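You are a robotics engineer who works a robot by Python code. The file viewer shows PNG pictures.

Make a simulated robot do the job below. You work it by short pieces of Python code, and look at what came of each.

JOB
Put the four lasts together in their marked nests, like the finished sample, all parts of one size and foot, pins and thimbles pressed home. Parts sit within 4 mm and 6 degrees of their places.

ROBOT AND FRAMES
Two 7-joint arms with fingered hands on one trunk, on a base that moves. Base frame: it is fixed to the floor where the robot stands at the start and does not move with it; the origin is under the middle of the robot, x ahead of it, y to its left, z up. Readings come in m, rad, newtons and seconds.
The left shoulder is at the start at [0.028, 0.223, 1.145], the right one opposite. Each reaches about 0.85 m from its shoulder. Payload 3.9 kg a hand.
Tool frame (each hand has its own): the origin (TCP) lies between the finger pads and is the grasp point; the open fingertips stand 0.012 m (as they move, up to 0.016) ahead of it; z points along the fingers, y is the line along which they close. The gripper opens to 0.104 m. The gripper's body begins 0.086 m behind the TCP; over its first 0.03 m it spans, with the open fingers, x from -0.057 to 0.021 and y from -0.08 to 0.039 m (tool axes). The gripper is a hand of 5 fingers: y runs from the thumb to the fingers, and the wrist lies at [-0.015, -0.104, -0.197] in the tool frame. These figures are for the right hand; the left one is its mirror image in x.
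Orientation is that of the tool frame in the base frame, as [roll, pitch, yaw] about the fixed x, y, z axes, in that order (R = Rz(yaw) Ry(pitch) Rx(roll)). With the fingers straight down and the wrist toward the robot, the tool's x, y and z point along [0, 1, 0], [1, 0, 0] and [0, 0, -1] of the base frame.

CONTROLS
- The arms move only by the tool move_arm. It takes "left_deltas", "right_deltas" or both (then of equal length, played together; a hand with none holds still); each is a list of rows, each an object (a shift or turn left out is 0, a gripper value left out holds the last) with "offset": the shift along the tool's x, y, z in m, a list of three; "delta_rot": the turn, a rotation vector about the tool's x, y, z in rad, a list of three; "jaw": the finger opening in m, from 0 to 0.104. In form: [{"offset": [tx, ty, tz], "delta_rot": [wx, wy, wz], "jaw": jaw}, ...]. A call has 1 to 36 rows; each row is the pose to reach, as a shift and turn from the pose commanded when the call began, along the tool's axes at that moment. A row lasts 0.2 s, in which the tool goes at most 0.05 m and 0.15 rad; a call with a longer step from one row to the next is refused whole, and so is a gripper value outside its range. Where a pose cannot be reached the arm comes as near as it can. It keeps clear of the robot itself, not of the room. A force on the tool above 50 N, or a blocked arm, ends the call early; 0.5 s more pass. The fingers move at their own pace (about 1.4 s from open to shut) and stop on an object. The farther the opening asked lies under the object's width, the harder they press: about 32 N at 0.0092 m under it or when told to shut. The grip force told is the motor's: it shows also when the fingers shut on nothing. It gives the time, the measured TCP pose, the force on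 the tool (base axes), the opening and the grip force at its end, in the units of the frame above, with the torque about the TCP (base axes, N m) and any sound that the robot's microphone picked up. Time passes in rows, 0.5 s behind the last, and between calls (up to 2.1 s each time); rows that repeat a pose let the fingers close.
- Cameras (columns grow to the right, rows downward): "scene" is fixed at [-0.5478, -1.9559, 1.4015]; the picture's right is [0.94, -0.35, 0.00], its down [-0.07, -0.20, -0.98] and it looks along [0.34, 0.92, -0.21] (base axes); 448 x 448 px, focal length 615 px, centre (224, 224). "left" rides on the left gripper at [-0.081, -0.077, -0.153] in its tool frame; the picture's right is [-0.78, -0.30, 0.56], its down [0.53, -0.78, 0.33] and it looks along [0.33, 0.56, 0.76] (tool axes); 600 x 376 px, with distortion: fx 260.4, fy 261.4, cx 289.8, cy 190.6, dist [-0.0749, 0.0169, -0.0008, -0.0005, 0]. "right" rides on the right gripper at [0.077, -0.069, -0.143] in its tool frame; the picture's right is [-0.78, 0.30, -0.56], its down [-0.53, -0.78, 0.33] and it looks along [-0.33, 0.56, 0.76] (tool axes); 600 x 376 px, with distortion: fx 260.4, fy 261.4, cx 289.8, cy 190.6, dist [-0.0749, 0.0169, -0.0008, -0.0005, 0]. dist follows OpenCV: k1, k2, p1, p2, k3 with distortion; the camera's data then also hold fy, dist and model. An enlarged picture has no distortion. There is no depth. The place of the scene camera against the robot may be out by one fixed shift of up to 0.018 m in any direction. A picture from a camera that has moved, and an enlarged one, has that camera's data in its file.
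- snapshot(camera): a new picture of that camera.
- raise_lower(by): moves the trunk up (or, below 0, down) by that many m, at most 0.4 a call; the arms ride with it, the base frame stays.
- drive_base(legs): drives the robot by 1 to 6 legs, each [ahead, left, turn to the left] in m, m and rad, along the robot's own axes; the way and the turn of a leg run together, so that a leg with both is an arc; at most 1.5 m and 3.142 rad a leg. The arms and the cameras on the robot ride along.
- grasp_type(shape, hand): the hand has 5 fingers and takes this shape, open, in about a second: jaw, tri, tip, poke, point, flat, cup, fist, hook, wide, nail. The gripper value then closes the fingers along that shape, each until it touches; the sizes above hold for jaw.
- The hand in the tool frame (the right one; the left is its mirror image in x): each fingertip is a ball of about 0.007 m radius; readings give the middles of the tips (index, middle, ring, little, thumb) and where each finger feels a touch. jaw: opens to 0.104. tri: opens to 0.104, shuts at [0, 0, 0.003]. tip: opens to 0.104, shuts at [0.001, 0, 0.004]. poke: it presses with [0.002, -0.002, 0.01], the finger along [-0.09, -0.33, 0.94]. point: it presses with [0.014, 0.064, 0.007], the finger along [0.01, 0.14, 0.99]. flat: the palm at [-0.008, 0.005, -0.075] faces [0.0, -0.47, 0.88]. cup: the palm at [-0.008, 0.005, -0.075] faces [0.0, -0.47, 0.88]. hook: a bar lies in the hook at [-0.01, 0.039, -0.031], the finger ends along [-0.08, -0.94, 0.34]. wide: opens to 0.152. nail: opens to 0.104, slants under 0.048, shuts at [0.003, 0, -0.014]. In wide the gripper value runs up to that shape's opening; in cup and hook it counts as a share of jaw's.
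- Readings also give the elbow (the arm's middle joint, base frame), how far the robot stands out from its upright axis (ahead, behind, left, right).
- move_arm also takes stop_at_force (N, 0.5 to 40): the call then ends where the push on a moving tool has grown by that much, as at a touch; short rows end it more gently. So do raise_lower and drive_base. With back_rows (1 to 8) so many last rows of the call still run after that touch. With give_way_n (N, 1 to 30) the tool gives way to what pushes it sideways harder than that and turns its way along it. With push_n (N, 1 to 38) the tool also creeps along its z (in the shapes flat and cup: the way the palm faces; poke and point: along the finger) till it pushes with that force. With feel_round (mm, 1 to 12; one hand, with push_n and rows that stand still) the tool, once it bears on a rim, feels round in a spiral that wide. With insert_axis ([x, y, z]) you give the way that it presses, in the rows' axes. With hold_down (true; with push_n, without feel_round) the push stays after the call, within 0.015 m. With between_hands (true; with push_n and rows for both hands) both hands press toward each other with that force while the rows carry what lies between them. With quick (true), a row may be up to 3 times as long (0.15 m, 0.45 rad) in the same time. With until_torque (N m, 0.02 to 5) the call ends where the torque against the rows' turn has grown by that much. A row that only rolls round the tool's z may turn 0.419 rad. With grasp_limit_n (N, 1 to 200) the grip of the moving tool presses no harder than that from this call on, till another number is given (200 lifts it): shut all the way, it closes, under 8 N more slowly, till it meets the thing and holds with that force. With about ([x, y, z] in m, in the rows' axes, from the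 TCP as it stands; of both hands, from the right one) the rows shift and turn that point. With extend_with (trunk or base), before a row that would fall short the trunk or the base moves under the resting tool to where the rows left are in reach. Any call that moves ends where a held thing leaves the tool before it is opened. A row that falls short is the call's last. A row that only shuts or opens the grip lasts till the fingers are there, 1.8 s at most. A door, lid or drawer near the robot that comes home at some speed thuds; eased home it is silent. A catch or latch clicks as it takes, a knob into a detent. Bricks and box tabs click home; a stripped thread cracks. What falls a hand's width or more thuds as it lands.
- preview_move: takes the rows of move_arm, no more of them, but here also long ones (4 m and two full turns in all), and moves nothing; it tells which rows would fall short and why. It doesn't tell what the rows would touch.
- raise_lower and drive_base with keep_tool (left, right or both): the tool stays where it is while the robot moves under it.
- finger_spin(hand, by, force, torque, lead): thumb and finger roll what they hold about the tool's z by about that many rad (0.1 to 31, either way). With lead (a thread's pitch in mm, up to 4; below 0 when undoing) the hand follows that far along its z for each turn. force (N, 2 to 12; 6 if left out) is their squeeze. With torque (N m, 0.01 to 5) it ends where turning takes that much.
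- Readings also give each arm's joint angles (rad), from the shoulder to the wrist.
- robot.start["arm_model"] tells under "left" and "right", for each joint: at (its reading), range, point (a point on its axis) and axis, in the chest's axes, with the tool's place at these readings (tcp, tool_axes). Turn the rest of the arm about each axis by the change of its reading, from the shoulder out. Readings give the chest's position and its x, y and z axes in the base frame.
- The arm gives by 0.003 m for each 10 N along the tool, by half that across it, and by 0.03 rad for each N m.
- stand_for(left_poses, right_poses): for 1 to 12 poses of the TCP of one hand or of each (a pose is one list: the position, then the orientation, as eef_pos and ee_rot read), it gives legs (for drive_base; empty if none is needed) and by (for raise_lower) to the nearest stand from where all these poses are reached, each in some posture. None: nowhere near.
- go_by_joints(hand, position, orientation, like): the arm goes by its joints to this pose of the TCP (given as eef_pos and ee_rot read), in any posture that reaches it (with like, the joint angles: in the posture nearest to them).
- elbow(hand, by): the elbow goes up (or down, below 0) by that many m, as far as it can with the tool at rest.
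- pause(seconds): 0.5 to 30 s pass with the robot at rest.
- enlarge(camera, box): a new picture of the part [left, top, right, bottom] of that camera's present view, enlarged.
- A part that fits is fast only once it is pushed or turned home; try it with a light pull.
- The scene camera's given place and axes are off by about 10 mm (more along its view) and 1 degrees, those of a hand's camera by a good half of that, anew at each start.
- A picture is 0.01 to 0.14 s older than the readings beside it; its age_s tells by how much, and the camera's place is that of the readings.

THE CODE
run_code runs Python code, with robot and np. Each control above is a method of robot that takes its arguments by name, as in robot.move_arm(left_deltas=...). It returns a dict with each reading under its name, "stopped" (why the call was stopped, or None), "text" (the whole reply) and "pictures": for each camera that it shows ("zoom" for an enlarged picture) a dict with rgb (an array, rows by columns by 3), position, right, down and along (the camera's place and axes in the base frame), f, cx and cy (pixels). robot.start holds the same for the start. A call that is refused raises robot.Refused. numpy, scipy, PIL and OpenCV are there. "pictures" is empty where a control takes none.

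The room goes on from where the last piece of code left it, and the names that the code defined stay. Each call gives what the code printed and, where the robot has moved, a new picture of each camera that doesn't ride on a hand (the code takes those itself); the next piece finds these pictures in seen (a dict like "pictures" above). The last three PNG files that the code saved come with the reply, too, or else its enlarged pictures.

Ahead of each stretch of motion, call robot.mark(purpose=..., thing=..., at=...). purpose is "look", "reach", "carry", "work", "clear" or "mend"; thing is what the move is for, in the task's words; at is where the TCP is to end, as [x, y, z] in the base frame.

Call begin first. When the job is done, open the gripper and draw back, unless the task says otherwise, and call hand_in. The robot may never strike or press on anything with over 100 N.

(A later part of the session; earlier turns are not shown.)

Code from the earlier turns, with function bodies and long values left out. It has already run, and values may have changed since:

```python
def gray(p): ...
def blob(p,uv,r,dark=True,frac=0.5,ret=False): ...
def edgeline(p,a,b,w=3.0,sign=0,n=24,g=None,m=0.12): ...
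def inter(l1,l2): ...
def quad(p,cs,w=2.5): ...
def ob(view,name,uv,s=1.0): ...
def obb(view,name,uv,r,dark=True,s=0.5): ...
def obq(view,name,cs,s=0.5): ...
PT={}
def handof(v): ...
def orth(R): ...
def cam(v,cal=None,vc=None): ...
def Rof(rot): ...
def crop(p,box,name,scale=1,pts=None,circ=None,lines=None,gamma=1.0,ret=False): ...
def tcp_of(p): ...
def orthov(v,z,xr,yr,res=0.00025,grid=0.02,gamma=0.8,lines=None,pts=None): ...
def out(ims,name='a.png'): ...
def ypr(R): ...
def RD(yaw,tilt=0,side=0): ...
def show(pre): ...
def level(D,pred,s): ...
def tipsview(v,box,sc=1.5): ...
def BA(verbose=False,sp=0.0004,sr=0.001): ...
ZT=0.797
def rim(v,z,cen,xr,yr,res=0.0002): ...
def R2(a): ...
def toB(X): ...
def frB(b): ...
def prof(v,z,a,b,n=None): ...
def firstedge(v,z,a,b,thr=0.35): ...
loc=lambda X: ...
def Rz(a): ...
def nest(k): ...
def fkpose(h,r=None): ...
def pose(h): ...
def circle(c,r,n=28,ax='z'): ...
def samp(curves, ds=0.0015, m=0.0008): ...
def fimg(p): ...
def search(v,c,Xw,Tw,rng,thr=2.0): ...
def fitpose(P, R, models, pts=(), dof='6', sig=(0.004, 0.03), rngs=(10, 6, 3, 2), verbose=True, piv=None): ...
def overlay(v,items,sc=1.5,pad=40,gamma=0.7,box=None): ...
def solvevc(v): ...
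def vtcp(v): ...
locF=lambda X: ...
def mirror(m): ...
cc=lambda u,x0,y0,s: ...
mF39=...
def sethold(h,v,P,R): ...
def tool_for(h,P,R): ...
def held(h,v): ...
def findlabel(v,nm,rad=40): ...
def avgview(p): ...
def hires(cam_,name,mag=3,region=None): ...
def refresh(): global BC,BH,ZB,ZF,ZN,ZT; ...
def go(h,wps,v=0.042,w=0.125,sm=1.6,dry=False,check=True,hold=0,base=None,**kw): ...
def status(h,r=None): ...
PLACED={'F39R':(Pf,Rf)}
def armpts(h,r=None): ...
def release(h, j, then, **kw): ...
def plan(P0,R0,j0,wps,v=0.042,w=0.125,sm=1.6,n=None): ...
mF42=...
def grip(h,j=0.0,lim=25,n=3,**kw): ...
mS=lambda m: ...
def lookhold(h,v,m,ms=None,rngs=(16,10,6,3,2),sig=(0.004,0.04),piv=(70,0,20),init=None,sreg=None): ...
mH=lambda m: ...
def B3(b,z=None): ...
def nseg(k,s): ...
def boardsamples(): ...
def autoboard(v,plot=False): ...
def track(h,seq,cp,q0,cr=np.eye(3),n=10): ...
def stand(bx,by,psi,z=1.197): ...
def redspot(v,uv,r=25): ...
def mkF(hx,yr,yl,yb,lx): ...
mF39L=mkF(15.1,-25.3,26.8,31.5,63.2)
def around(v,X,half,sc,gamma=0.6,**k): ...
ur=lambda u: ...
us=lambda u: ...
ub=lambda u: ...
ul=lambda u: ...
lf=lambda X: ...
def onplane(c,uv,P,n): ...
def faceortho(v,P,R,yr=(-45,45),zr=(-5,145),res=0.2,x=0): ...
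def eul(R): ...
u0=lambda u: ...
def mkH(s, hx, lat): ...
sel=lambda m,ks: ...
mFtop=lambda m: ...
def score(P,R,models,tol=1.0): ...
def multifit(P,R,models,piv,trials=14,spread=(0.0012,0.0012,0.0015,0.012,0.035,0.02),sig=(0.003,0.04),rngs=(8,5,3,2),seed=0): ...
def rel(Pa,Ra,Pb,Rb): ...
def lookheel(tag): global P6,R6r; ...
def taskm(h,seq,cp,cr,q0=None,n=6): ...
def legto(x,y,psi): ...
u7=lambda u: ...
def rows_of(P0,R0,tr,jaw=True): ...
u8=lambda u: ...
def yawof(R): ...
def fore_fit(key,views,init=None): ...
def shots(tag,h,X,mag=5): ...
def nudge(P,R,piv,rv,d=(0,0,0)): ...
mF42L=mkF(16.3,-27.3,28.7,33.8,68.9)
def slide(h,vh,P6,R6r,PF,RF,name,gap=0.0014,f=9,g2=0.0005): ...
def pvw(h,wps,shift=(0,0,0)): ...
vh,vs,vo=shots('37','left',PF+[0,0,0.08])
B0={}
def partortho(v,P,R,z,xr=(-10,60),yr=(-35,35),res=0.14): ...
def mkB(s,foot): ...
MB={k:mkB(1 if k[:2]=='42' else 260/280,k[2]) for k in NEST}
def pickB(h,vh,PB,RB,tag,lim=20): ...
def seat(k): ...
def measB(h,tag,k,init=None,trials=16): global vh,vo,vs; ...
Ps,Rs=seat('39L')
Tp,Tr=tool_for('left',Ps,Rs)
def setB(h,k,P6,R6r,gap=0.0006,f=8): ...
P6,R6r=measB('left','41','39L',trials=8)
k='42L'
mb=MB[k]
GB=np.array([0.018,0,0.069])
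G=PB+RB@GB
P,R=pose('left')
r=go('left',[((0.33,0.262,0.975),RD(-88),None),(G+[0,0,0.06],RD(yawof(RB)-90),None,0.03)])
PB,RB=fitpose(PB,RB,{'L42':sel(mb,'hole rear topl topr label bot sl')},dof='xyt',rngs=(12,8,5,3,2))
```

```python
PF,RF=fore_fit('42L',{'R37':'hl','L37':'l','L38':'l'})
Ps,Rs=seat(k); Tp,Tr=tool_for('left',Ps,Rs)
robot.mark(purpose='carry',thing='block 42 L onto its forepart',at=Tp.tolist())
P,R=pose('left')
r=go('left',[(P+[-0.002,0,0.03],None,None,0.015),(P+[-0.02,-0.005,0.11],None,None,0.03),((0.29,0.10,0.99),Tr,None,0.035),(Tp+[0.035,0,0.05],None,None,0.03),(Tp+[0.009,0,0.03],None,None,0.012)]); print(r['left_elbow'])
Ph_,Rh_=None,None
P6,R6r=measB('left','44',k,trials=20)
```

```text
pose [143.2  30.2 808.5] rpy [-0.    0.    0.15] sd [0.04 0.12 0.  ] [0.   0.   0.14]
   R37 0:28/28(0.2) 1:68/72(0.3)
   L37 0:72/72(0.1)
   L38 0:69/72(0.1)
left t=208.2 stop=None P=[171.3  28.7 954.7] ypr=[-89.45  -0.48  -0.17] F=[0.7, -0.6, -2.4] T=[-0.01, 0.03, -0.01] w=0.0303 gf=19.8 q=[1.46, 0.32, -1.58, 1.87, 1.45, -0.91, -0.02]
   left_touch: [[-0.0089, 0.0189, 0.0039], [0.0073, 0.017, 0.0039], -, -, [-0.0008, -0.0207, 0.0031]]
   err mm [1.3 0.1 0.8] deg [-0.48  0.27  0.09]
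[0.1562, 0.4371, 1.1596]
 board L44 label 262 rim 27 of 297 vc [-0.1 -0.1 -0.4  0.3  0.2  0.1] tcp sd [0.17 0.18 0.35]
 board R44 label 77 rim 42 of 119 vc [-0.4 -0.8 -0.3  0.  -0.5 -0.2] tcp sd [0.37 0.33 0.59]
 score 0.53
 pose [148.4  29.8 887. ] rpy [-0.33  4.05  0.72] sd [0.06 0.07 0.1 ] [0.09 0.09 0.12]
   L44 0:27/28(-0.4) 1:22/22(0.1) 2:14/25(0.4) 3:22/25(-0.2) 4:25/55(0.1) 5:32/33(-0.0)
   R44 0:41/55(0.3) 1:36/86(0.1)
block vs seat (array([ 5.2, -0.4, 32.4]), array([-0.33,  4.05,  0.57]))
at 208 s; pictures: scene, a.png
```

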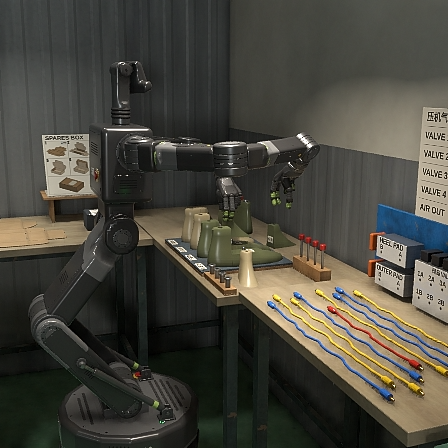

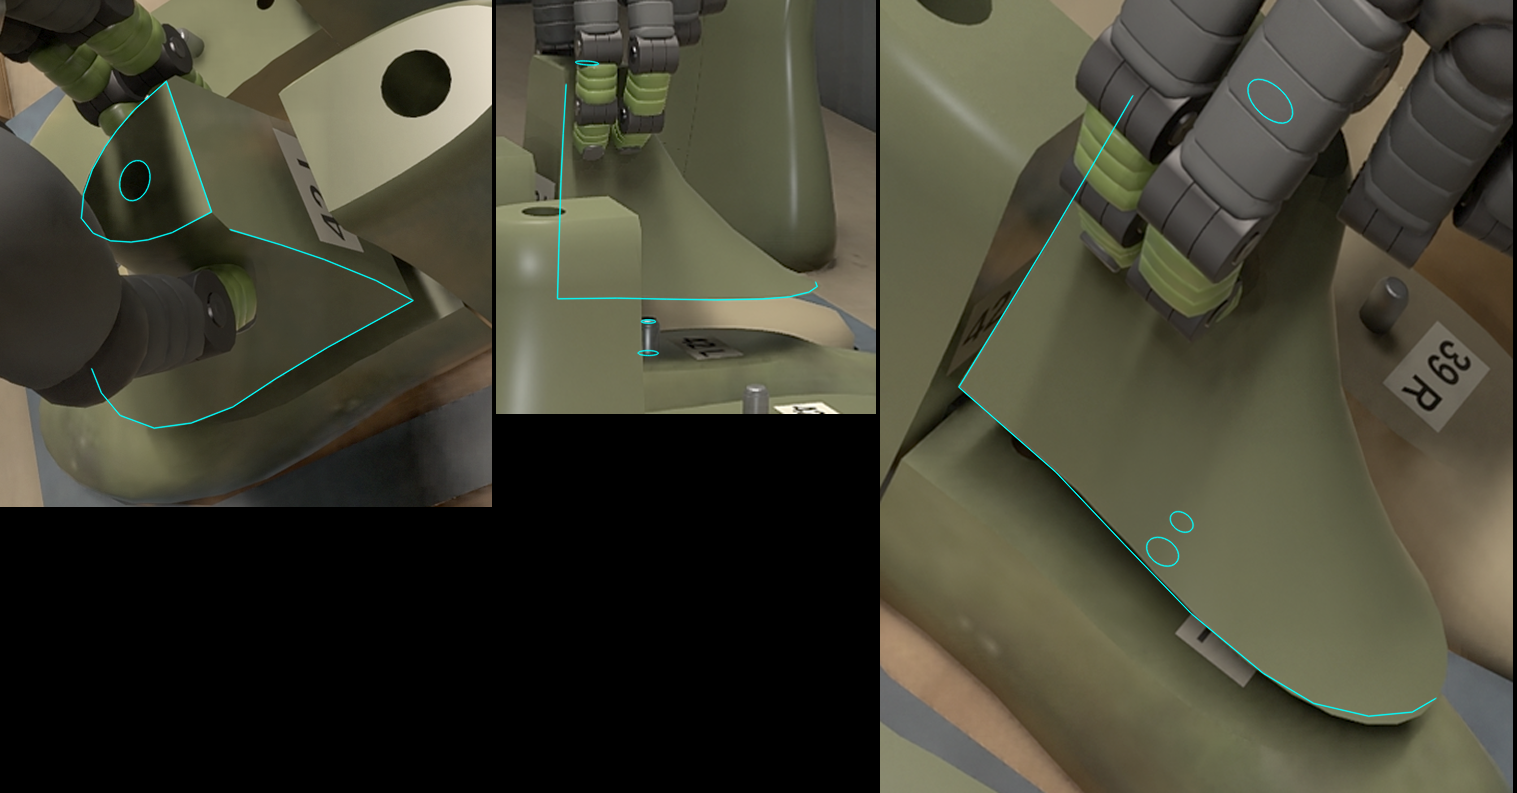

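```python
r=setB('left',k,P6,R6r,gap=0.0003)
P6,R6r=measB('left','45',k,trials=8)
```

```text
hold [-22.5  -1.8  68.2]
left t=211.1 stop=None P=[161.4  27.7 923.8] ypr=[-89.94  -0.08   4.04] F=[-0.1, -0.8, 3.2] T=[0.02, 0.06, -0.03] w=0.0303 gf=19.9 q=[1.42, 0.31, -1.64, 1.92, 1.26, -0.87, 0.07]
   left_touch: [[-0.0086, 0.0187, 0.0038], [0.0072, 0.0169, 0.0037], -, -, [-0.0005, -0.0206, 0.0029]]
   err mm [ 0.1 -0.8  2.1] deg [ 0.05 -0.15  0.12]
 board L45 label 251 rim 34 of 296 vc [ 0.   0.6 -0.5 -0.2  0.3  0.5] tcp sd [0.14 0.15 0.31]
 board R45 label 77 rim 51 of 130 vc [-0.4 -0.8 -0.5 -0.  -0.3 -0.5] tcp sd [0.37 0.32 0.56]
 score 0.49
 pose [143.8  30.6 854.8] rpy [ 0.46 -0.11  0.55] sd [0.07 0.08 0.13] [0.12 0.11 0.11]
   L45 0:28/28(-0.3) 1:22/22(-0.0) 2:12/25(0.4) 3:17/25(-0.1) 4:52/55(-0.0) 5:13/33(0.1)
   R45 0:28/55(0.1) 1:29/86(-0.1)
block vs seat (array([0.6, 0.4, 0.2]), array([ 0.46, -0.11,  0.4 ]))
at 211 s; pictures: scene, a.png
```

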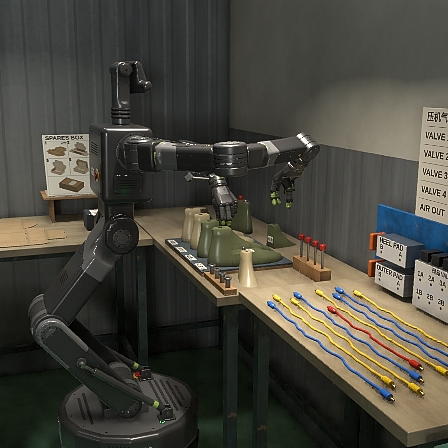

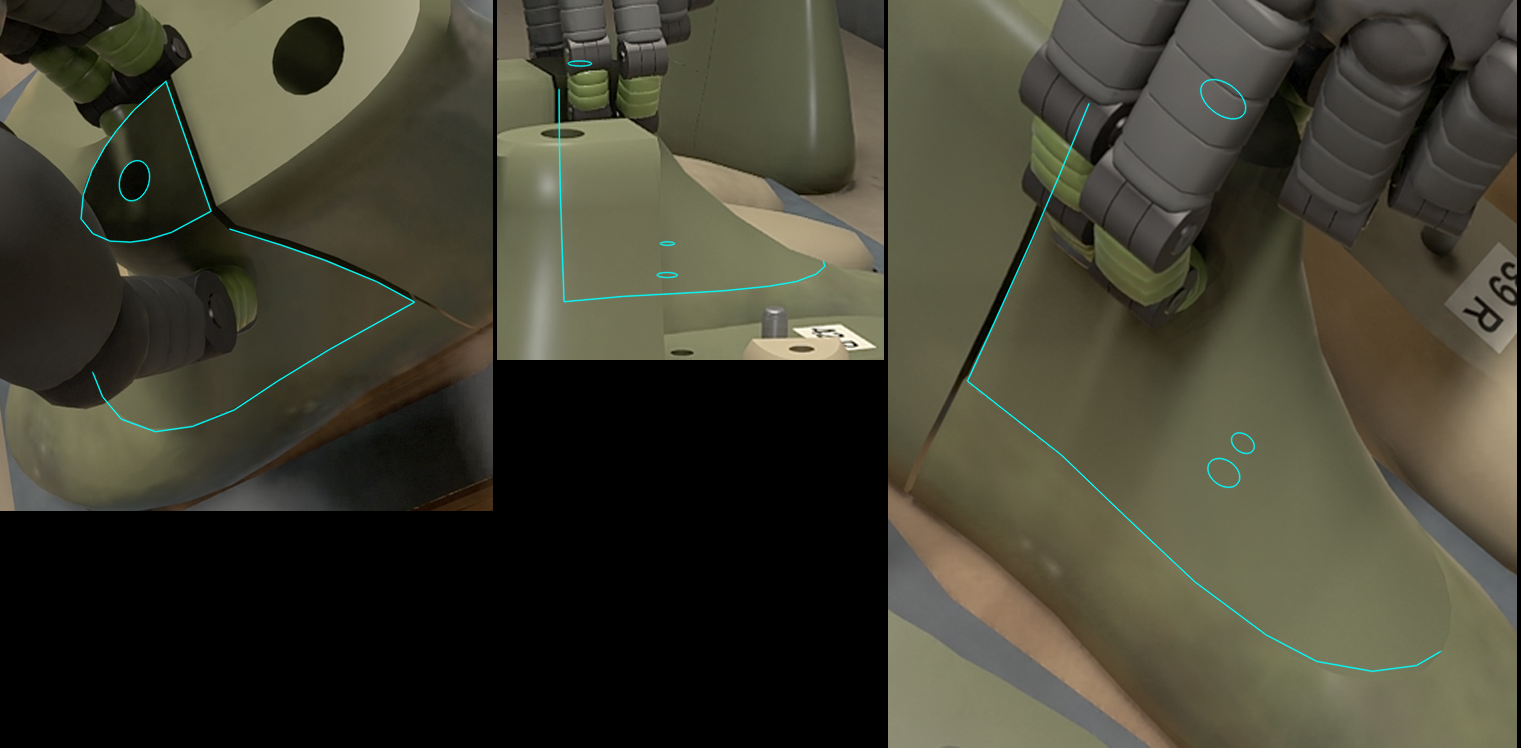

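```python
PLACED['B42L']=(P6,R6r); PB,RB=B0['42R']; G=PB+RB@GB
P,R=pose('left')
robot.mark(purpose='clear',thing='block 42 L',at=(P+[0,0,0.05]).tolist())
r=release('left',0.06,[(P+[0.003,0,0.048],None,None,0.025)],sm=1.0)
robot.mark(purpose='reach',thing='block 42 R',at=G.tolist())
r=go('left',[((0.32,0.09,0.975),RD(-84),None),(G+[0,0,0.06],RD(yawof(RB)-90),None,0.03)]); print(r['left_elbow'])
k='39R'; mb=MB[k]; best=[]
for a in range(-125,-95,5):
    Rr=Rz(np.radians(a)); Pp=np.r_[PT['B39R.h'][:2],ZT]-Rr@[0.0151,0,0]; M_={'R4':sel(mb,'hole rear topl topr label bot'),'L8':sel(mb,'hole rear label bot sr'),'R3':sel(mb,'hole rear topl topr')}
    x=fitpose(Pp,Rr,M_,dof='xyt',rngs=(8,4,2),piv=(15,0,89),verbose=False); best.append((score(*x,M_),yawof(x[1]),x))
best.sort(key=lambda b:-b[0]); print([(round(b[0],2),round(b[1],1)) for b in best[:4]]); B0[k]=best[0][2]; print(B0[k][0])
PB,RB=B0[k]; GB=np.array([0.0175,0,0.069]); G=PB+RB@GB; yw=yawof(RB)+90
print(pvw('right',[((0.24,-0.2,1.02),RD(40)),(G+[0,0,0.10],RD(yw)),(G,RD(yw)),(G+[0,0,0.12],RD(yw)),((0.26,-0.1,1.0),RD(45)),((0.26,0.14,1.0),RD(90)),((0.165,0.146,0.925),RD(90))]))
out([overlay('R4',[(PB,RB,sel(mb,'hole rear topl topr label bot'))],1.5)])
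```

```text
left t=213.8 stop=None P=[164.7  28.2 970.4] ypr=[-90.    -0.03   3.96] F=[0.4, -1.0, -0.4] T=[0.04, 0.01, 0.02] w=0.0618 gf=0.1 q=[1.49, 0.31, -1.57, 1.94, 1.37, -0.94, 0.06]
   err mm [ 0.3  0.5 -1.4] elbow [0.1593, 0.4356, 1.1663]
left t=216.3 stop=None P=[411.8 130.  927.8] ypr=[-79.63   0.36   0.27] F=[-0.3, 0.8, 0.4] T=[-0.01, -0.03, 0.02] w=0.0618 gf=0.0 q=[1.39, 0.24, -1.4, 0.94, 1.79, -1.07, -0.82]
   err mm [-0.5 -0.6  0. ] deg [ 0.4  -0.2  -0.04]
[0.1574, 0.4111, 1.1376]
[(np.float64(0.76), np.float64(-103.6)), (np.float64(0.76), np.float64(-103.6)), (np.float64(0.75), np.float64(-103.7)), (np.float64(0.75), np.float64(-103.8))]
[ 0.1626 -0.1911  0.7987]
every row is in reach
at 216 s; pictures: scene, a.png
```

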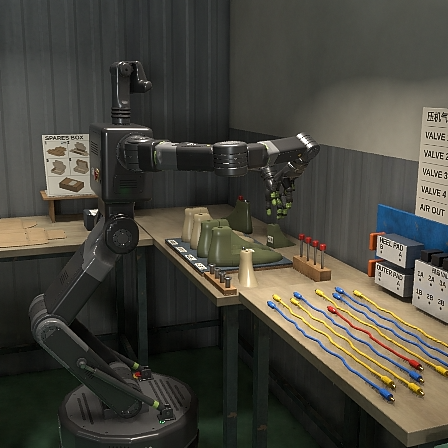

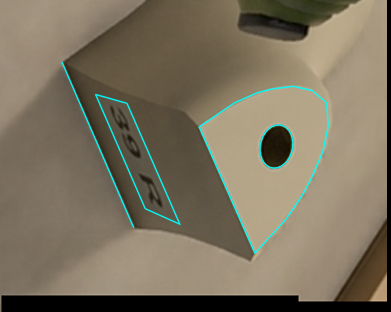

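```python
robot.mark(purpose='reach',thing='block 39 R',at=G.tolist())
r=go('right',[((0.22,-0.2,1.0),RD(30),0.058),(G+[0,0,0.065],RD(yw),None,0.03)],w=0.135); print(r['right_elbow'])
R46=hires('right','R46'); autoboard('R46')
PB,RB=fitpose(PB,RB,{'R46':sel(mb,'hole rear topl topr label bot sr')},dof='xyt',rngs=(12,8,5,3,2))
assert np.linalg.norm(PB-B0[k][0])<0.004
PB2,RB2=pickB('right','R46',PB,RB,'47')
```

```text
right t=220.4 stop=None P=[ 157.1 -204.4  931.2] ypr=[-13.75  -0.15  -0.1 ] F=[0.3, -0.2, -0.1] T=[-0.05, -0.02, 0.0] w=0.0593 gf=0.1 q=[1.41, 1.59, -1.72, 2.49, 0.66, -1.18, 1.37]
   err mm [-1.3  3.7 -1.5] deg [-0.14 -0.12 -0.11]
[-0.1403, -0.4175, 1.1942]
 board R46 label 43 rim 103 of 148 vc [ 0.3 -0.   0.1  0.3 -0.1 -0.6] tcp sd [0.21 0.16 0.36]
 pose [ 162.5 -190.5  798.7] rpy [  -0.     -0.   -103.51] sd [0.07 0.06 0.  ] [0.  0.  0.2]
   R46 0:28/28(-0.0) 1:21/21(0.3) 2:21/21(-0.2) 3:17/21(0.1) 4:48/76(-0.0) 5:34/34(-0.3) 6:55/55(-0.1)
right t=222.0 stop=None P=[ 158.2 -208.8  868.7] ypr=[-13.34  -0.12  -0.08] F=[0.1, 0.0, -0.3] T=[-0.02, -0.03, 0.03] w=0.0593 gf=0.0 q=[1.26, 1.52, -1.82, 2.4, 0.41, -1.06, 1.51]
   err mm [-0.2 -1.3  0.9] deg [-0.1  -0.1   0.17]
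right t=224.3 stop=None P=[ 157.9 -208.8  868.6] ypr=[-13.34  -0.11  -0.07] F=[-1.0, -0.6, 0.4] T=[0.02, -0.01, -0.01] w=0.0288 gf=19.9 q=[1.26, 1.52, -1.82, 2.4, 0.41, -1.06, 1.51]
   right_mean force: [-0.02, -0.18, 0.17] | right_touch: [[0.009, 0.0187, 0.0044], [-0.0065, 0.0153, 0.0043], -, -, [0.0012, -0.0197, 0.0029]]
   tips [[8.4, 22.0, 3.9], [-8.6, 18.5, 2.9], [-25.3, -5.5, -63.4], [-36.2, -7.1, -68.3], [0.7, -23.7, 3.3]]
 board R47 label 25 rim 71 of 97 vc [-0.2 -0.3 -0.4  0.6 -0.5 -0.3] tcp sd [0.17 0.12 0.35]
 score 0.80
 pose [ 160.7 -190.   798. ] rpy [  -0.17   -0.08 -102.71] sd [0.21 0.24 0.47] [0.1  0.13 0.15]
   R47 0:22/28(-0.2) 1:21/21(-0.0) 2:19/21(0.3) 3:14/21(-0.3) 4:74/76(-0.0) 5:34/34(0.0) 6:53/55(0.4) 7:52/55(0.1)
 hold [18.4 -1.7 70.8]
moved (array([-0.1, -1.8, -0.7]), array([-0.17, -0.08,  0.8 ]))
at 224 s; pictures: scene, a.png
```

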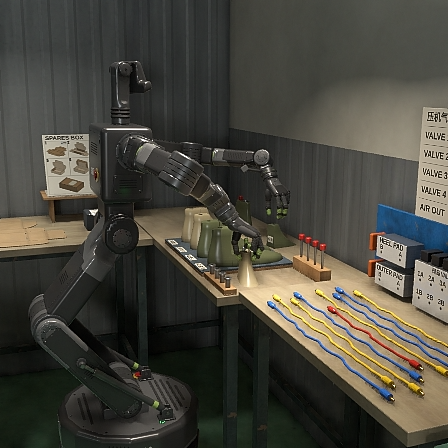

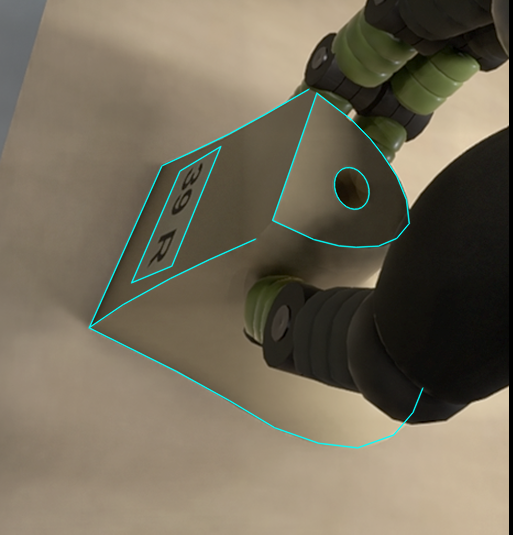

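```python
PF,RF=fore_fit('39R',{'R35':'h','R31':'h','L41':'h','R44':'l','R23':'hl'})
Ps,Rs=seat(k); Tp,Tr=tool_for('right',Ps,Rs); print(Tp,ypr(Tr))
robot.mark(purpose='carry',thing='block 39 R onto its forepart',at=Tp.tolist())
P,R=pose('right')
r=go('right',[(P+[0.002,-0.002,0.03],None,None,0.015),((0.185,-0.21,0.99),RD(5),None,0.035),((0.225,-0.12,1.04),RD(55),None),((0.205,0.06,1.042),Tr,None,0.04),((0.188,Tp[1],1.03),None,None,0.03),(Tp+[0.016,0,0.06],None,None,0.025),(Tp+[0.009,0,0.03],None,None,0.012)],w=0.135); print(r['right_elbow'])
vh='R48'; hires('right',vh); autoboard(vh)
Mx={vh:sel(mb,'hole rear topl topr sr')+[mb['br'][:4]]}
P6,R6r=multifit(*held('right',vh),Mx,(18,0,66),trials=24,spread=(0.001,0.001,0.001,0.015,0.04,0.03),rngs=(12,8,5,3,2)); print('block vs seat',rel(P6,R6r,Ps,Rs))
L48=hires('left','L48'); autoboard('L48'); S48=hires('scene','S48',6,[180,185,255,260])
out([overlay(vh,[(P6,R6r,sel(mb,'hole rear topl topr sr br label'))],1.0,pad=100),overlay('S48',[(P6,R6r,sel(mb,'hole sr br'))],1.5,pad=40),overlay('L48',[(P6,R6r,sel(mb,'hole sl bl'))],0.5,box=[1000,0,1966,900])])
```

```text
pose [147.6 146.9 808.5] rpy [-0.    0.   -0.65] sd [0.06 0.11 0.  ] [0.   0.   0.18]
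   R35 0:28/28(0.3)
   R31 0:28/28(0.2)
   L41 0:17/28(0.7)
   R44 0:72/72(0.1)
   R23 0:28/28(0.2) 1:72/72(0.1)
[0.1661 0.1479 0.9255] [88.7425 -0.2343  0.0249]
right t=229.8 stop=None P=[177.8 147.4 957.1] ypr=[88.36 -0.58  0.07] F=[1.3, 0.1, -1.7] T=[-0.02, 0.03, -0.03] w=0.0287 gf=20.4 q=[1.51, 0.59, -1.62, 2.02, 1.55, -0.87, -0.14]
   right_touch: [[0.0091, 0.0182, 0.0043], [-0.0083, 0.0151, 0.0044], -, -, [0.0011, -0.0191, 0.0025]]
   err mm [ 2.7 -0.6  1.6] deg [ 0.34  0.04 -0.38]
[0.1261, -0.2542, 1.1749]
 board R48 label 254 rim 24 of 291 vc [-0.7 -0.5 -0.7 -0.1 -0.9 -0.2] tcp sd [0.17 0.19 0.35]
 score 0.80
 pose [154.3 146.2 887.5] rpy [-0.29  3.2  -1.51] sd [0.26 0.26 0.52] [0.14 0.19 0.22]
   R48 0:25/28(-0.1) 1:21/21(-0.1) 2:18/21(0.1) 3:14/21(-0.1) 4:55/55(0.0) 5:41/41(0.0)
block vs seat (array([ 6.7, -0.7, 32.8]), array([-0.29,  3.2 , -0.86]))
 board L48 label 0 rim 22 of 22 vc [-0.2  0.  -0.4 -0.3  0.1 -0.3] tcp sd [0.83 0.28 0.47]
at 230 s; pictures: scene, a.png
```

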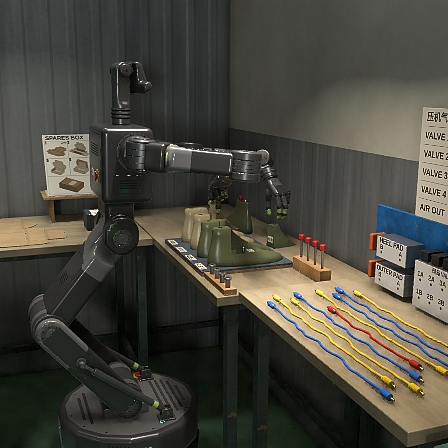

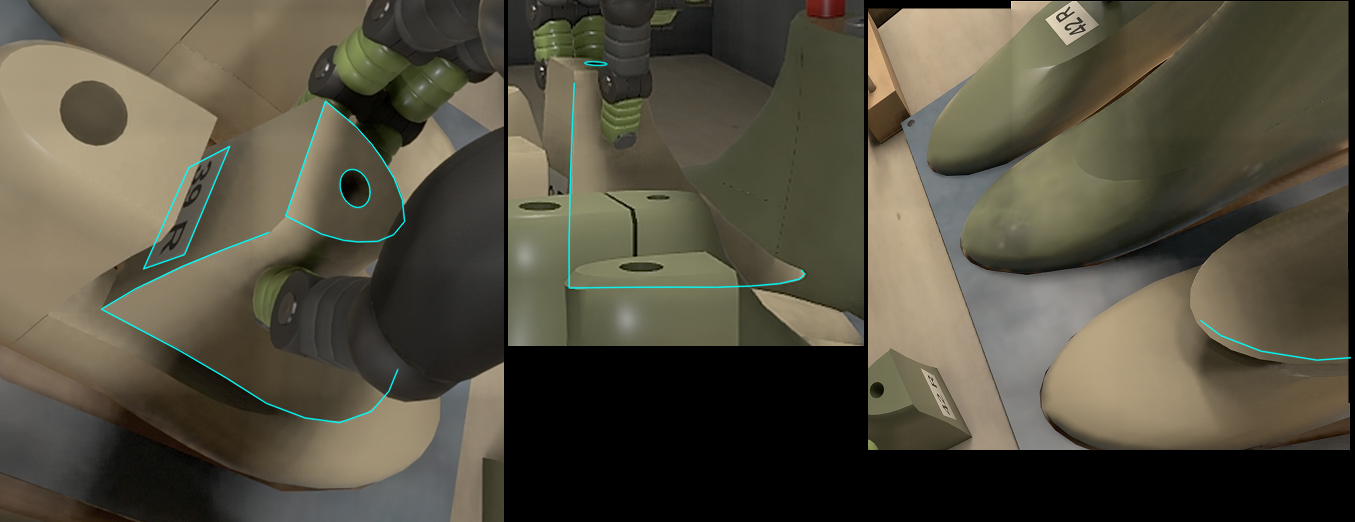

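```python
P6,R6r=fitpose(P6,R6r,{vh:Mx[vh],'S48':[mb['sr'][:3],mb['hole']]},rngs=(3,2),piv=(18,0,66)); print(rel(P6,R6r,Ps,Rs))
r=setB('right',k,P6,R6r,gap=0.0004)
vh='R49'; hires('right',vh); autoboard(vh)
P6,R6r=multifit(*held('right',vh),{vh:sel(mb,'hole rear topl topr sr')},(18,0,66),trials=6,spread=(0.001,0.001,0.001,0.01,0.01,0.01)); print('block vs seat',rel(P6,R6r,Ps,Rs))
L49=hires('left','L49',3,[300,100,600,376])
out([overlay(vh,[(P6,R6r,sel(mb,'hole rear'))],1.0,pad=230),crop(L49,[0,0,1100,900],None,0.6,gamma=0.7,ret=True)])
```

```text
pose [154.4 146.2 887.3] rpy [-0.34  3.25 -1.48] sd [0.14 0.13 0.23] [0.1  0.17 0.22]
   R48 0:25/28(-0.2) 1:21/21(0.0) 2:18/21(0.2) 3:14/21(-0.2) 4:55/55(-0.0) 5:41/41(0.0)
   S48 0:25/25(0.4) 1:24/28(0.1)
(array([ 6.8, -0.6, 32.6]), array([-0.34,  3.25, -0.83]))
 hold [22.1 -2.1 70. ]
right t=232.5 stop=None P=[166.9 148.7 926.5] ypr=[89.24 -0.87 -3.29] F=[1.1, -2.3, 0.1] T=[-0.04, 0.03, -0.06] w=0.0268 gf=19.7 q=[1.45, 0.6, -1.67, 2.08, 1.36, -0.81, -0.07]
   right_touch: [[0.0102, 0.0176, 0.0038], [-0.0063, 0.0144, 0.0036], -, -, [0.0009, -0.019, 0.003]]
   err mm [0.7 1.  3.2] deg [ 0.01 -0.15  0.01]
 board R49 label 244 rim 27 of 284 vc [-1.2 -0.4 -0.5 -0.2 -1.  -0.5] tcp sd [0.14 0.16 0.32]
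 score 0.71
 pose [146.6 144.9 856.3] rpy [-0.55 -0.53  0.23] sd [0.69 0.79 0.9 ] [0.67 0.44 0.44]
   R49 0:27/28(-0.0) 1:21/21(0.1) 2:17/21(-0.1) 3:6/21(0.7) 4:48/55(0.0)
block vs seat (array([-0.9, -2.1,  1.7]), array([-0.55, -0.53,  0.87]))
at 233 s; pictures: scene, a.png
```

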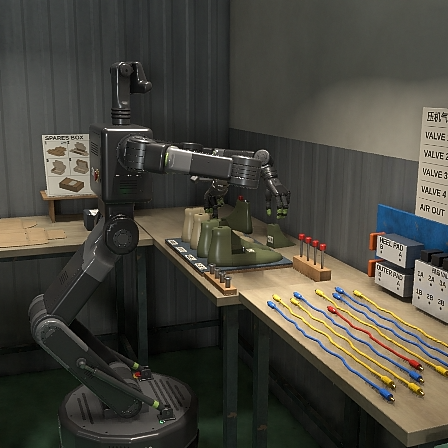

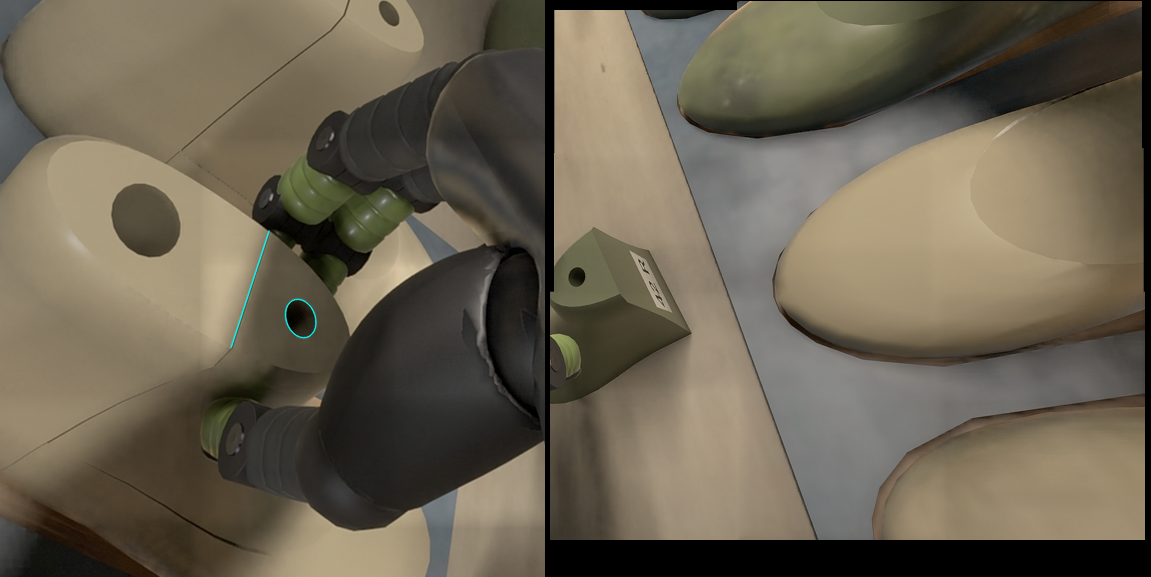

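```python
PLACED['B39R']=(P6,R6r); P,R=pose('right')
robot.mark(purpose='clear',thing='block 39 R',at=(P+[0,0,0.06]).tolist())
r=release('right',0.056,[(P+[0.003,0,0.06],None,None,0.025)],sm=1.0)
robot.mark(purpose='reach',thing='pin',at=(PT['pin4']+[0,0,-0.004]).tolist())
r=go('right',[((0.22,0.0,1.0),RD(80),0.045),(PT['pin4']+[0,0,0.06],RD(55),None)]); print(r['right_elbow'])
k='42R'; mb=MB[k]; PB,RB=B0[k]; GB=np.array([0.018,0,0.069])
robot.mark(purpose='reach',thing='block 42 R',at=(PB+RB@GB).tolist())
L50=hires('left','L50'); autoboard('L50')
PB,RB=fitpose(PB,RB,{'L50':sel(mb,'hole rear topl topr label bot sl')},dof='xyt',rngs=(12,8,5,3,2))
assert np.linalg.norm(PB-B0[k][0])<0.004
PB2,RB2=pickB('left','L50',PB,RB,'51')
R50=hires('right','R50'); autoboard('R50'); out([crop(R50,[0,0,1400,1233],None,0.8,gamma=0.8,ret=True)],'b.png')
```

```text
right t=234.9 stop=None P=[168.3 148.3 985.5] ypr=[89.32 -0.9  -3.33] F=[-0.1, 0.9, 0.3] T=[0.01, 0.03, -0.04] w=0.0560 gf=0.1 q=[1.55, 0.6, -1.59, 2.09, 1.51, -0.88, -0.08]
   err mm [-1.6 -0.4 -1. ] elbow [0.125, -0.2584, 1.1915]
right t=238.2 stop=None P=[ 371.4 -324.5  978.3] ypr=[55.14 -0.1   0.17] F=[0.0, -0.3, -0.7] T=[-0.02, 0.0, 0.01] w=0.0447 gf=0.2 q=[1.47, 1.06, -1.42, 0.95, 2.08, -1.27, -1.16]
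   err mm [ 1.5 -1.3 -2.4] deg [0.18 0.08 0.15]
[0.0225, -0.3665, 1.1813]
 board L50 label 0 rim 44 of 44 vc [-0.1  0.3 -0.4 -0.5  0.2 -0.1] tcp sd [0.83 0.26 0.42]
 pose [395.6 127.1 798.7] rpy [-0.   -0.   10.86] sd [0.05 0.07 0.  ] [0.   0.   0.16]
   L50 0:27/28(-0.1) 1:22/22(-0.1) 2:18/25(0.4) 3:18/25(-0.1) 4:76/76(-0.2) 5:37/37(0.0) 6:42/55(0.6)
left t=239.5 stop=None P=[413.4 130.6 868. ] ypr=[-78.97  -0.02  -0.07] F=[-0.8, 0.9, 0.1] T=[-0.01, -0.01, -0.04] w=0.0618 gf=0.0 q=[1.28, 0.2, -1.38, 0.85, 1.76, -1.01, -0.92]
   err mm [0.1 0.1 0.3] deg [-0.03  0.06  0.17]
left t=241.7 stop=None P=[413.5 130.6 868.2] ypr=[-78.95  -0.03  -0.07] F=[0.6, -0.1, 1.4] T=[-0.01, 0.0, -0.02] w=0.0299 gf=20.0 q=[1.28, 0.2, -1.38, 0.85, 1.76, -1.01, -0.91]
   left_mean force: [0.05, -0.18, 0.09] | left_touch: [[-0.0093, 0.0191, 0.0041], [0.0084, 0.0168, 0.0044], -, -, [-0.0004, -0.0204, 0.0032]]
   tips [[-8.7, 22.9, 4.0], [8.3, 20.4, 3.9], [25.1, -7.7, -63.1], [35.4, -7.2, -67.8], [-0.2, -25.8, 2.6]]
 board L51 label 0 rim 28 of 28 vc [ 0.2  0.6 -0.2 -0.3  0.1  0.3] tcp sd [0.83 0.23 0.41]
 score 0.78
 pose [394.5 129.7 799.1] rpy [-0.25  0.01  8.98] sd [0.2  0.18 0.37] [0.11 0.09 0.14]
   L51 0:28/28(-0.2) 1:22/22(0.1) 2:17/25(-0.2) 3:21/25(-0.1) 4:76/76(-0.1) 5:37/37(-0.0) 6:39/55(0.5) 7:54/55(-0.0)
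 hold [-19.   -2.1  69. ]
moved (array([-0.6,  2.8,  0.3]), array([-0.25,  0.01, -1.88]))
 board R50 label 0 rim 29 of 31 vc [ 0.1 -0.4 -0.1  0.2 -0.1  0.4] tcp sd [0.83 0.53 0.71]
at 242 s; pictures: scene, a.png, b.png
```

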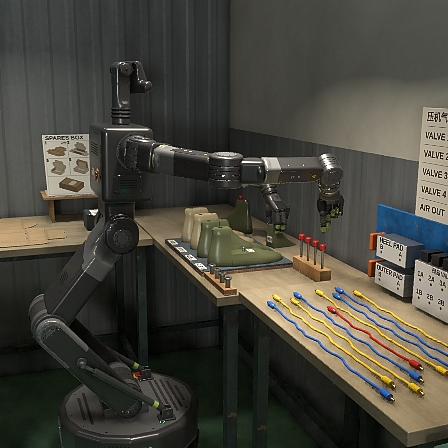

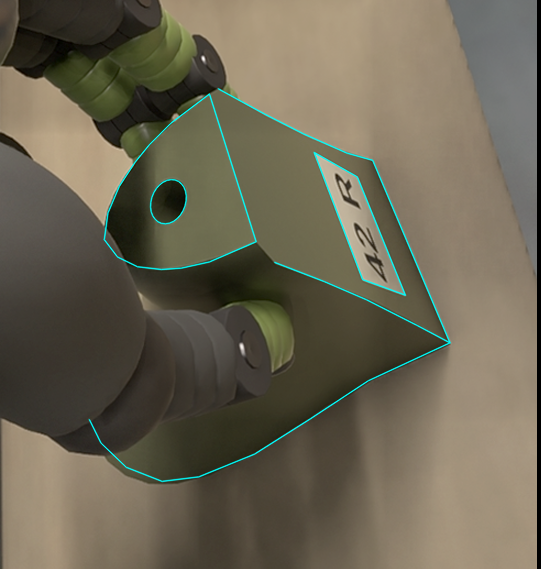

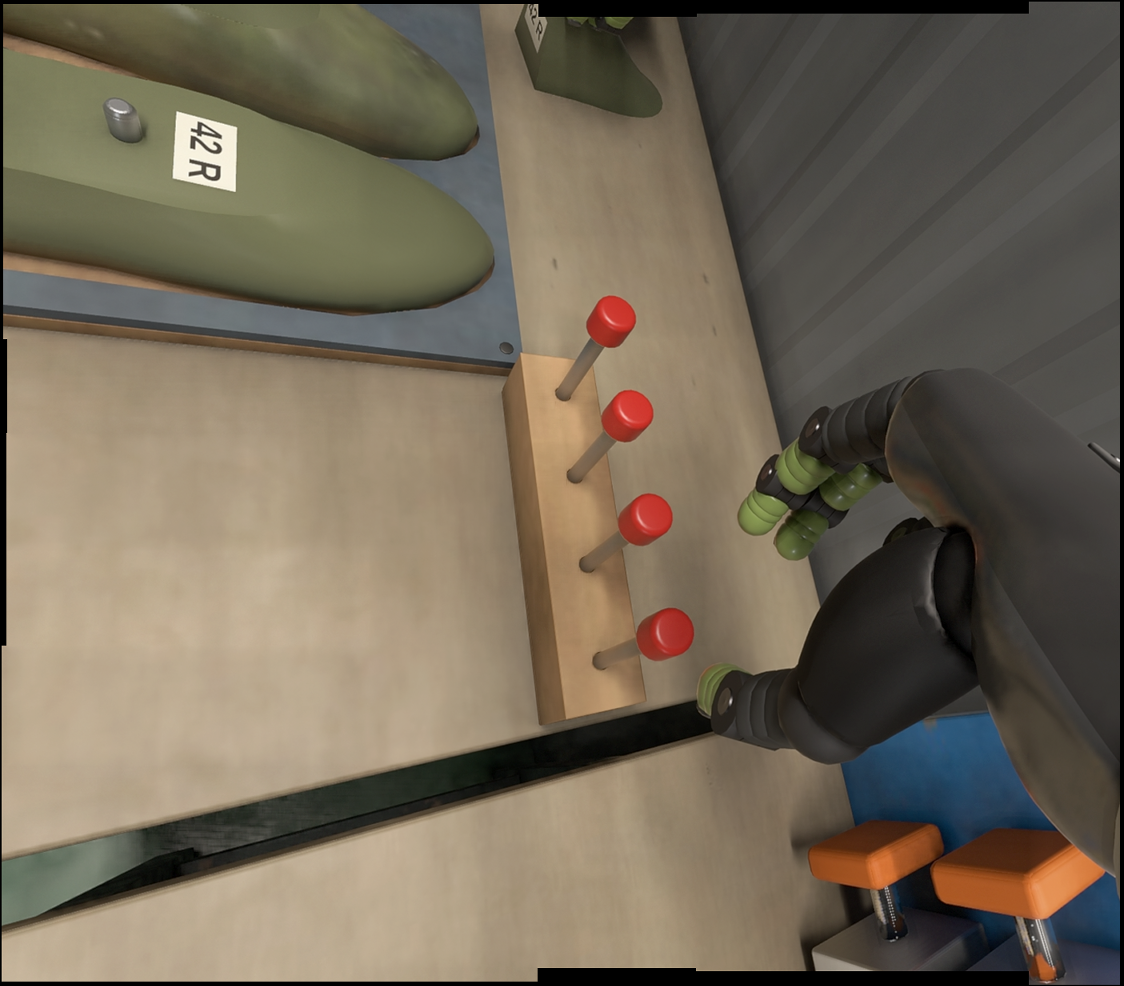

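```python
S51=hires('scene','S51',6,[195,215,270,290])
PF,RF=fore_fit('42R',{'L38':'hl','R47':'h','S51':'h','R37':'h','L48':'l'})
Ps,Rs=seat(k); Tp,Tr=tool_for('left',Ps,Rs)
robot.mark(purpose='carry',thing='block 42 R onto its forepart',at=Tp.tolist())
P,R=pose('left')
r=go('left',[(P+[-0.002,0,0.03],None,None,0.015),(P+[-0.02,-0.01,0.10],None,None,0.03),((0.275,-0.06,0.985),Tr,None,0.035),(Tp+[0.04,0,0.05],None,None,0.03),(Tp+[0.009,0,0.03],None,None,0.012)]); print(r['left_elbow'])
def measB2(tag,trials=20):
    global vh
    vh='L'+tag; hires('left',vh); autoboard(vh); vs='S'+tag; hires('scene',vs,6,[195,205,270,290])
    Mx={vh:sel(mb,'hole rear topl topr sl')+[mb['bl'][:2]],vs:[mb['sr'][2:],mb['br'][:7]]}
    P,R=multifit(*held('left',vh),Mx,(18,0,66),trials=trials,spread=(0.001,0.001,0.001,0.015,0.04,0.03),rngs=(12,8,5,3,2)); print('block vs seat',rel(P,R,Ps,Rs))
    out([overlay(vh,[(P,R,sel(mb,'hole rear topl topr sl bl'))],1.0,pad=80),overlay(vs,[(P,R,sel(mb,'hole sr br')),(PF,RF,[circle((54.4,0,59.1),2.8),circle((54.4,0,46.1),4),mF42[0]])],2,pad=40)]); return P,R
P6,R6r=measB2('52')
```

```text
pose [144.2 -83.4 808.5] rpy [ 0.    0.   -0.23] sd [0.05 0.09 0.  ] [0.   0.   0.14]
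   L38 0:17/28(0.7) 1:72/72(0.2)
   R47 0:0/28(0.0)
   S51 0:28/28(0.3)
   R37 0:28/28(0.2)
   L48 0:25/72(-0.6)
left t=245.6 stop=None P=[169.6 -83.7 953.6] ypr=[-88.27   0.05   0.15] F=[0.0, -0.6, -2.3] T=[0.0, 0.04, -0.02] w=0.0292 gf=20.0 q=[1.49, -0.03, -1.61, 1.57, 1.42, -0.89, 0.07]
   left_touch: [[-0.0103, 0.0186, 0.0036], [0.0067, 0.0159, 0.0052], -, -, [-0.0017, -0.0206, 0.0021]]
   err mm [-2.7  1.4 -0. ] deg [-0.17 -0.17 -0.13]
[0.1707, 0.3274, 1.1646]
 board L52 label 171 rim 50 of 221 vc [-0.6  0.7  0.2 -0.8 -0.7 -0.6] tcp sd [0.18 0.18 0.42]
 score 0.66
 pose [146.9 -81.3 885.8] rpy [0.46 3.62 0.74] sd [0.08 0.08 0.1 ] [0.09 0.09 0.17]
   L52 0:17/28(-0.3) 1:22/22(0.1) 2:13/25(0.1) 3:21/25(-0.3) 4:28/55(0.0) 5:16/16(0.2)
   S52 0:30/30(0.1) 1:60/76(0.0)
block vs seat (array([ 2.7,  2.1, 31.2]), array([0.46, 3.62, 0.97]))
at 246 s; pictures: scene, a.png
```

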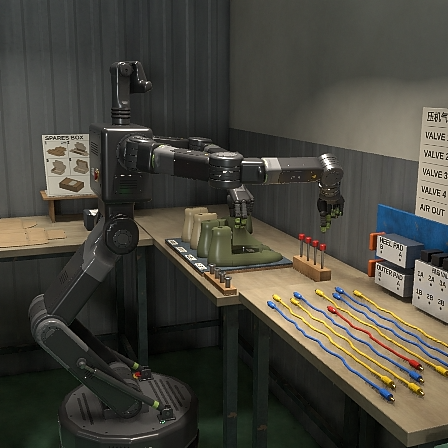

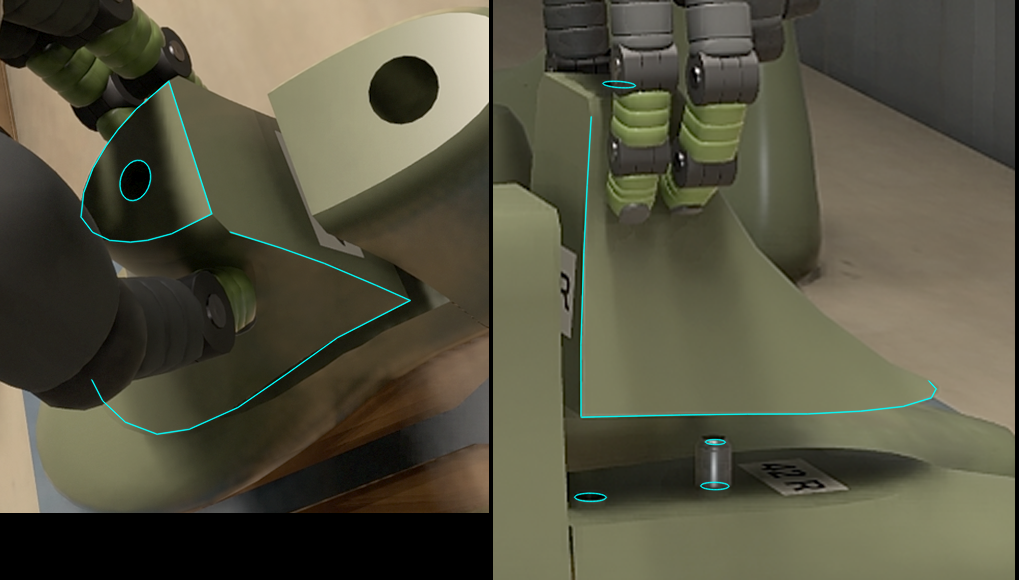

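```python
r=setB('left',k,P6,R6r,gap=0.0003)
P6,R6r=measB2('53',8)
```

```text
hold [-23.9  -2.6  67.6]
left t=248.4 stop=None P=[163.3 -85.8 923.3] ypr=[-89.33  -0.59   3.29] F=[0.3, -0.9, 2.4] T=[0.03, 0.01, -0.03] w=0.0292 gf=20.1 q=[1.4, -0.03, -1.62, 1.6, 1.26, -0.88, 0.1]
   left_touch: [[-0.0093, 0.0191, 0.004], [0.0065, 0.0173, 0.0037], -, -, [-0.0014, -0.021, 0.0032]]
   err mm [-0.5 -0.6  2.1] deg [-0.15  0.49 -0.15]
 board L53 label 158 rim 54 of 212 vc [ 0.3  0.1 -0.6 -0.2  0.4 -0.5] tcp sd [0.14 0.15 0.38]
 score 0.49
 pose [143.  -84.2 854.9] rpy [-0.78  0.06 -1.27] sd [0.11 0.16 0.16] [0.24 0.13 0.26]
   L53 0:18/28(-0.3) 1:22/22(0.2) 2:7/25(-0.3) 3:23/25(-0.0) 4:54/55(-0.0) 5:0/16(1.8)
   S53 0:21/30(-0.1) 1:16/76(-0.1)
block vs seat (array([-1.1, -0.8,  0.2]), array([-0.78,  0.06, -1.04]))
at 248 s; pictures: scene, a.png
```

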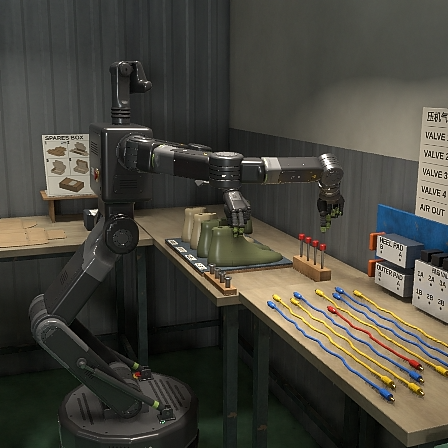

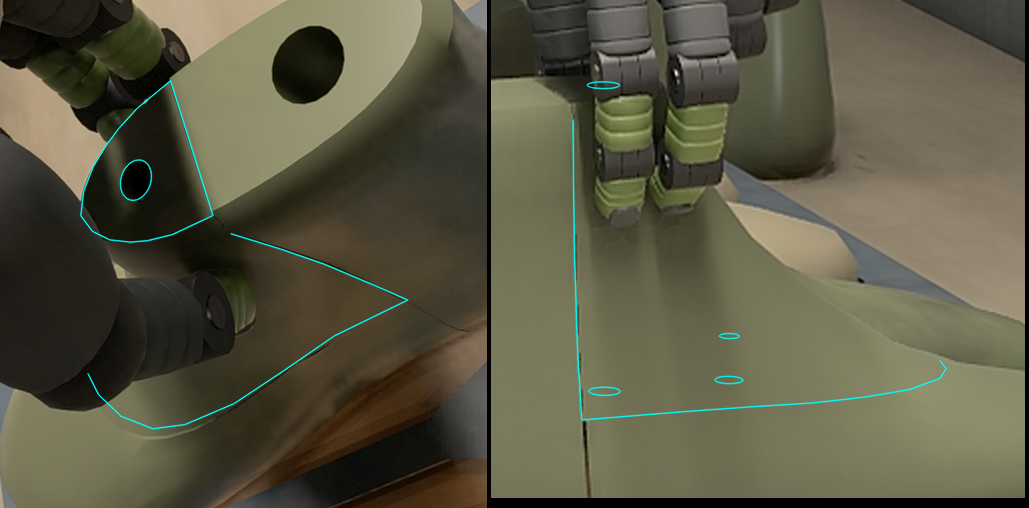

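```python
PLACED['B42R']=(P6,R6r); P,R=pose('left')
robot.mark(purpose='clear',thing='block 42 R',at=[0.33,0.40,1.03])
r=release('left',0.06,[(P+[0.003,0,0.055],None,None,0.025),((0.25,0.1,1.02),RD(-98),None),((0.33,0.40,1.03),RD(-115),None)])
L54=hires('left','L54',4,[150,0,600,376]); autoboard('L54'); S54=hires('scene','S54',6,[175,195,340,300])
out([crop(L54,[300,0,1900,1300],None,0.7,gamma=0.8,ret=True)],'a.png'); out([crop(S54,[0,0,1000,640],None,1.5,gamma=0.8,ret=True)],'b.png')
```

```text
left t=253.9 stop=None P=[ 328.2  400.4 1032.1] ypr=[-114.96   -0.1    -0.02] F=[-0.5, -0.7, 0.0] T=[0.0, 0.02, -0.01] w=0.0588 gf=0.0 q=[1.48, 0.74, -1.24, 1.09, 2.04, -1.79, -1.56]
   err mm [-1.8  0.4  2.1] elbow [0.0949, 0.5613, 1.1785]
 board L54 label 103 rim 31 of 134 vc [ 0.1  0.7  0.5 -0.4 -0.3  0. ] tcp sd [0.42 0.42 0.55]
at 254 s; pictures: scene, a.png, b.png
```

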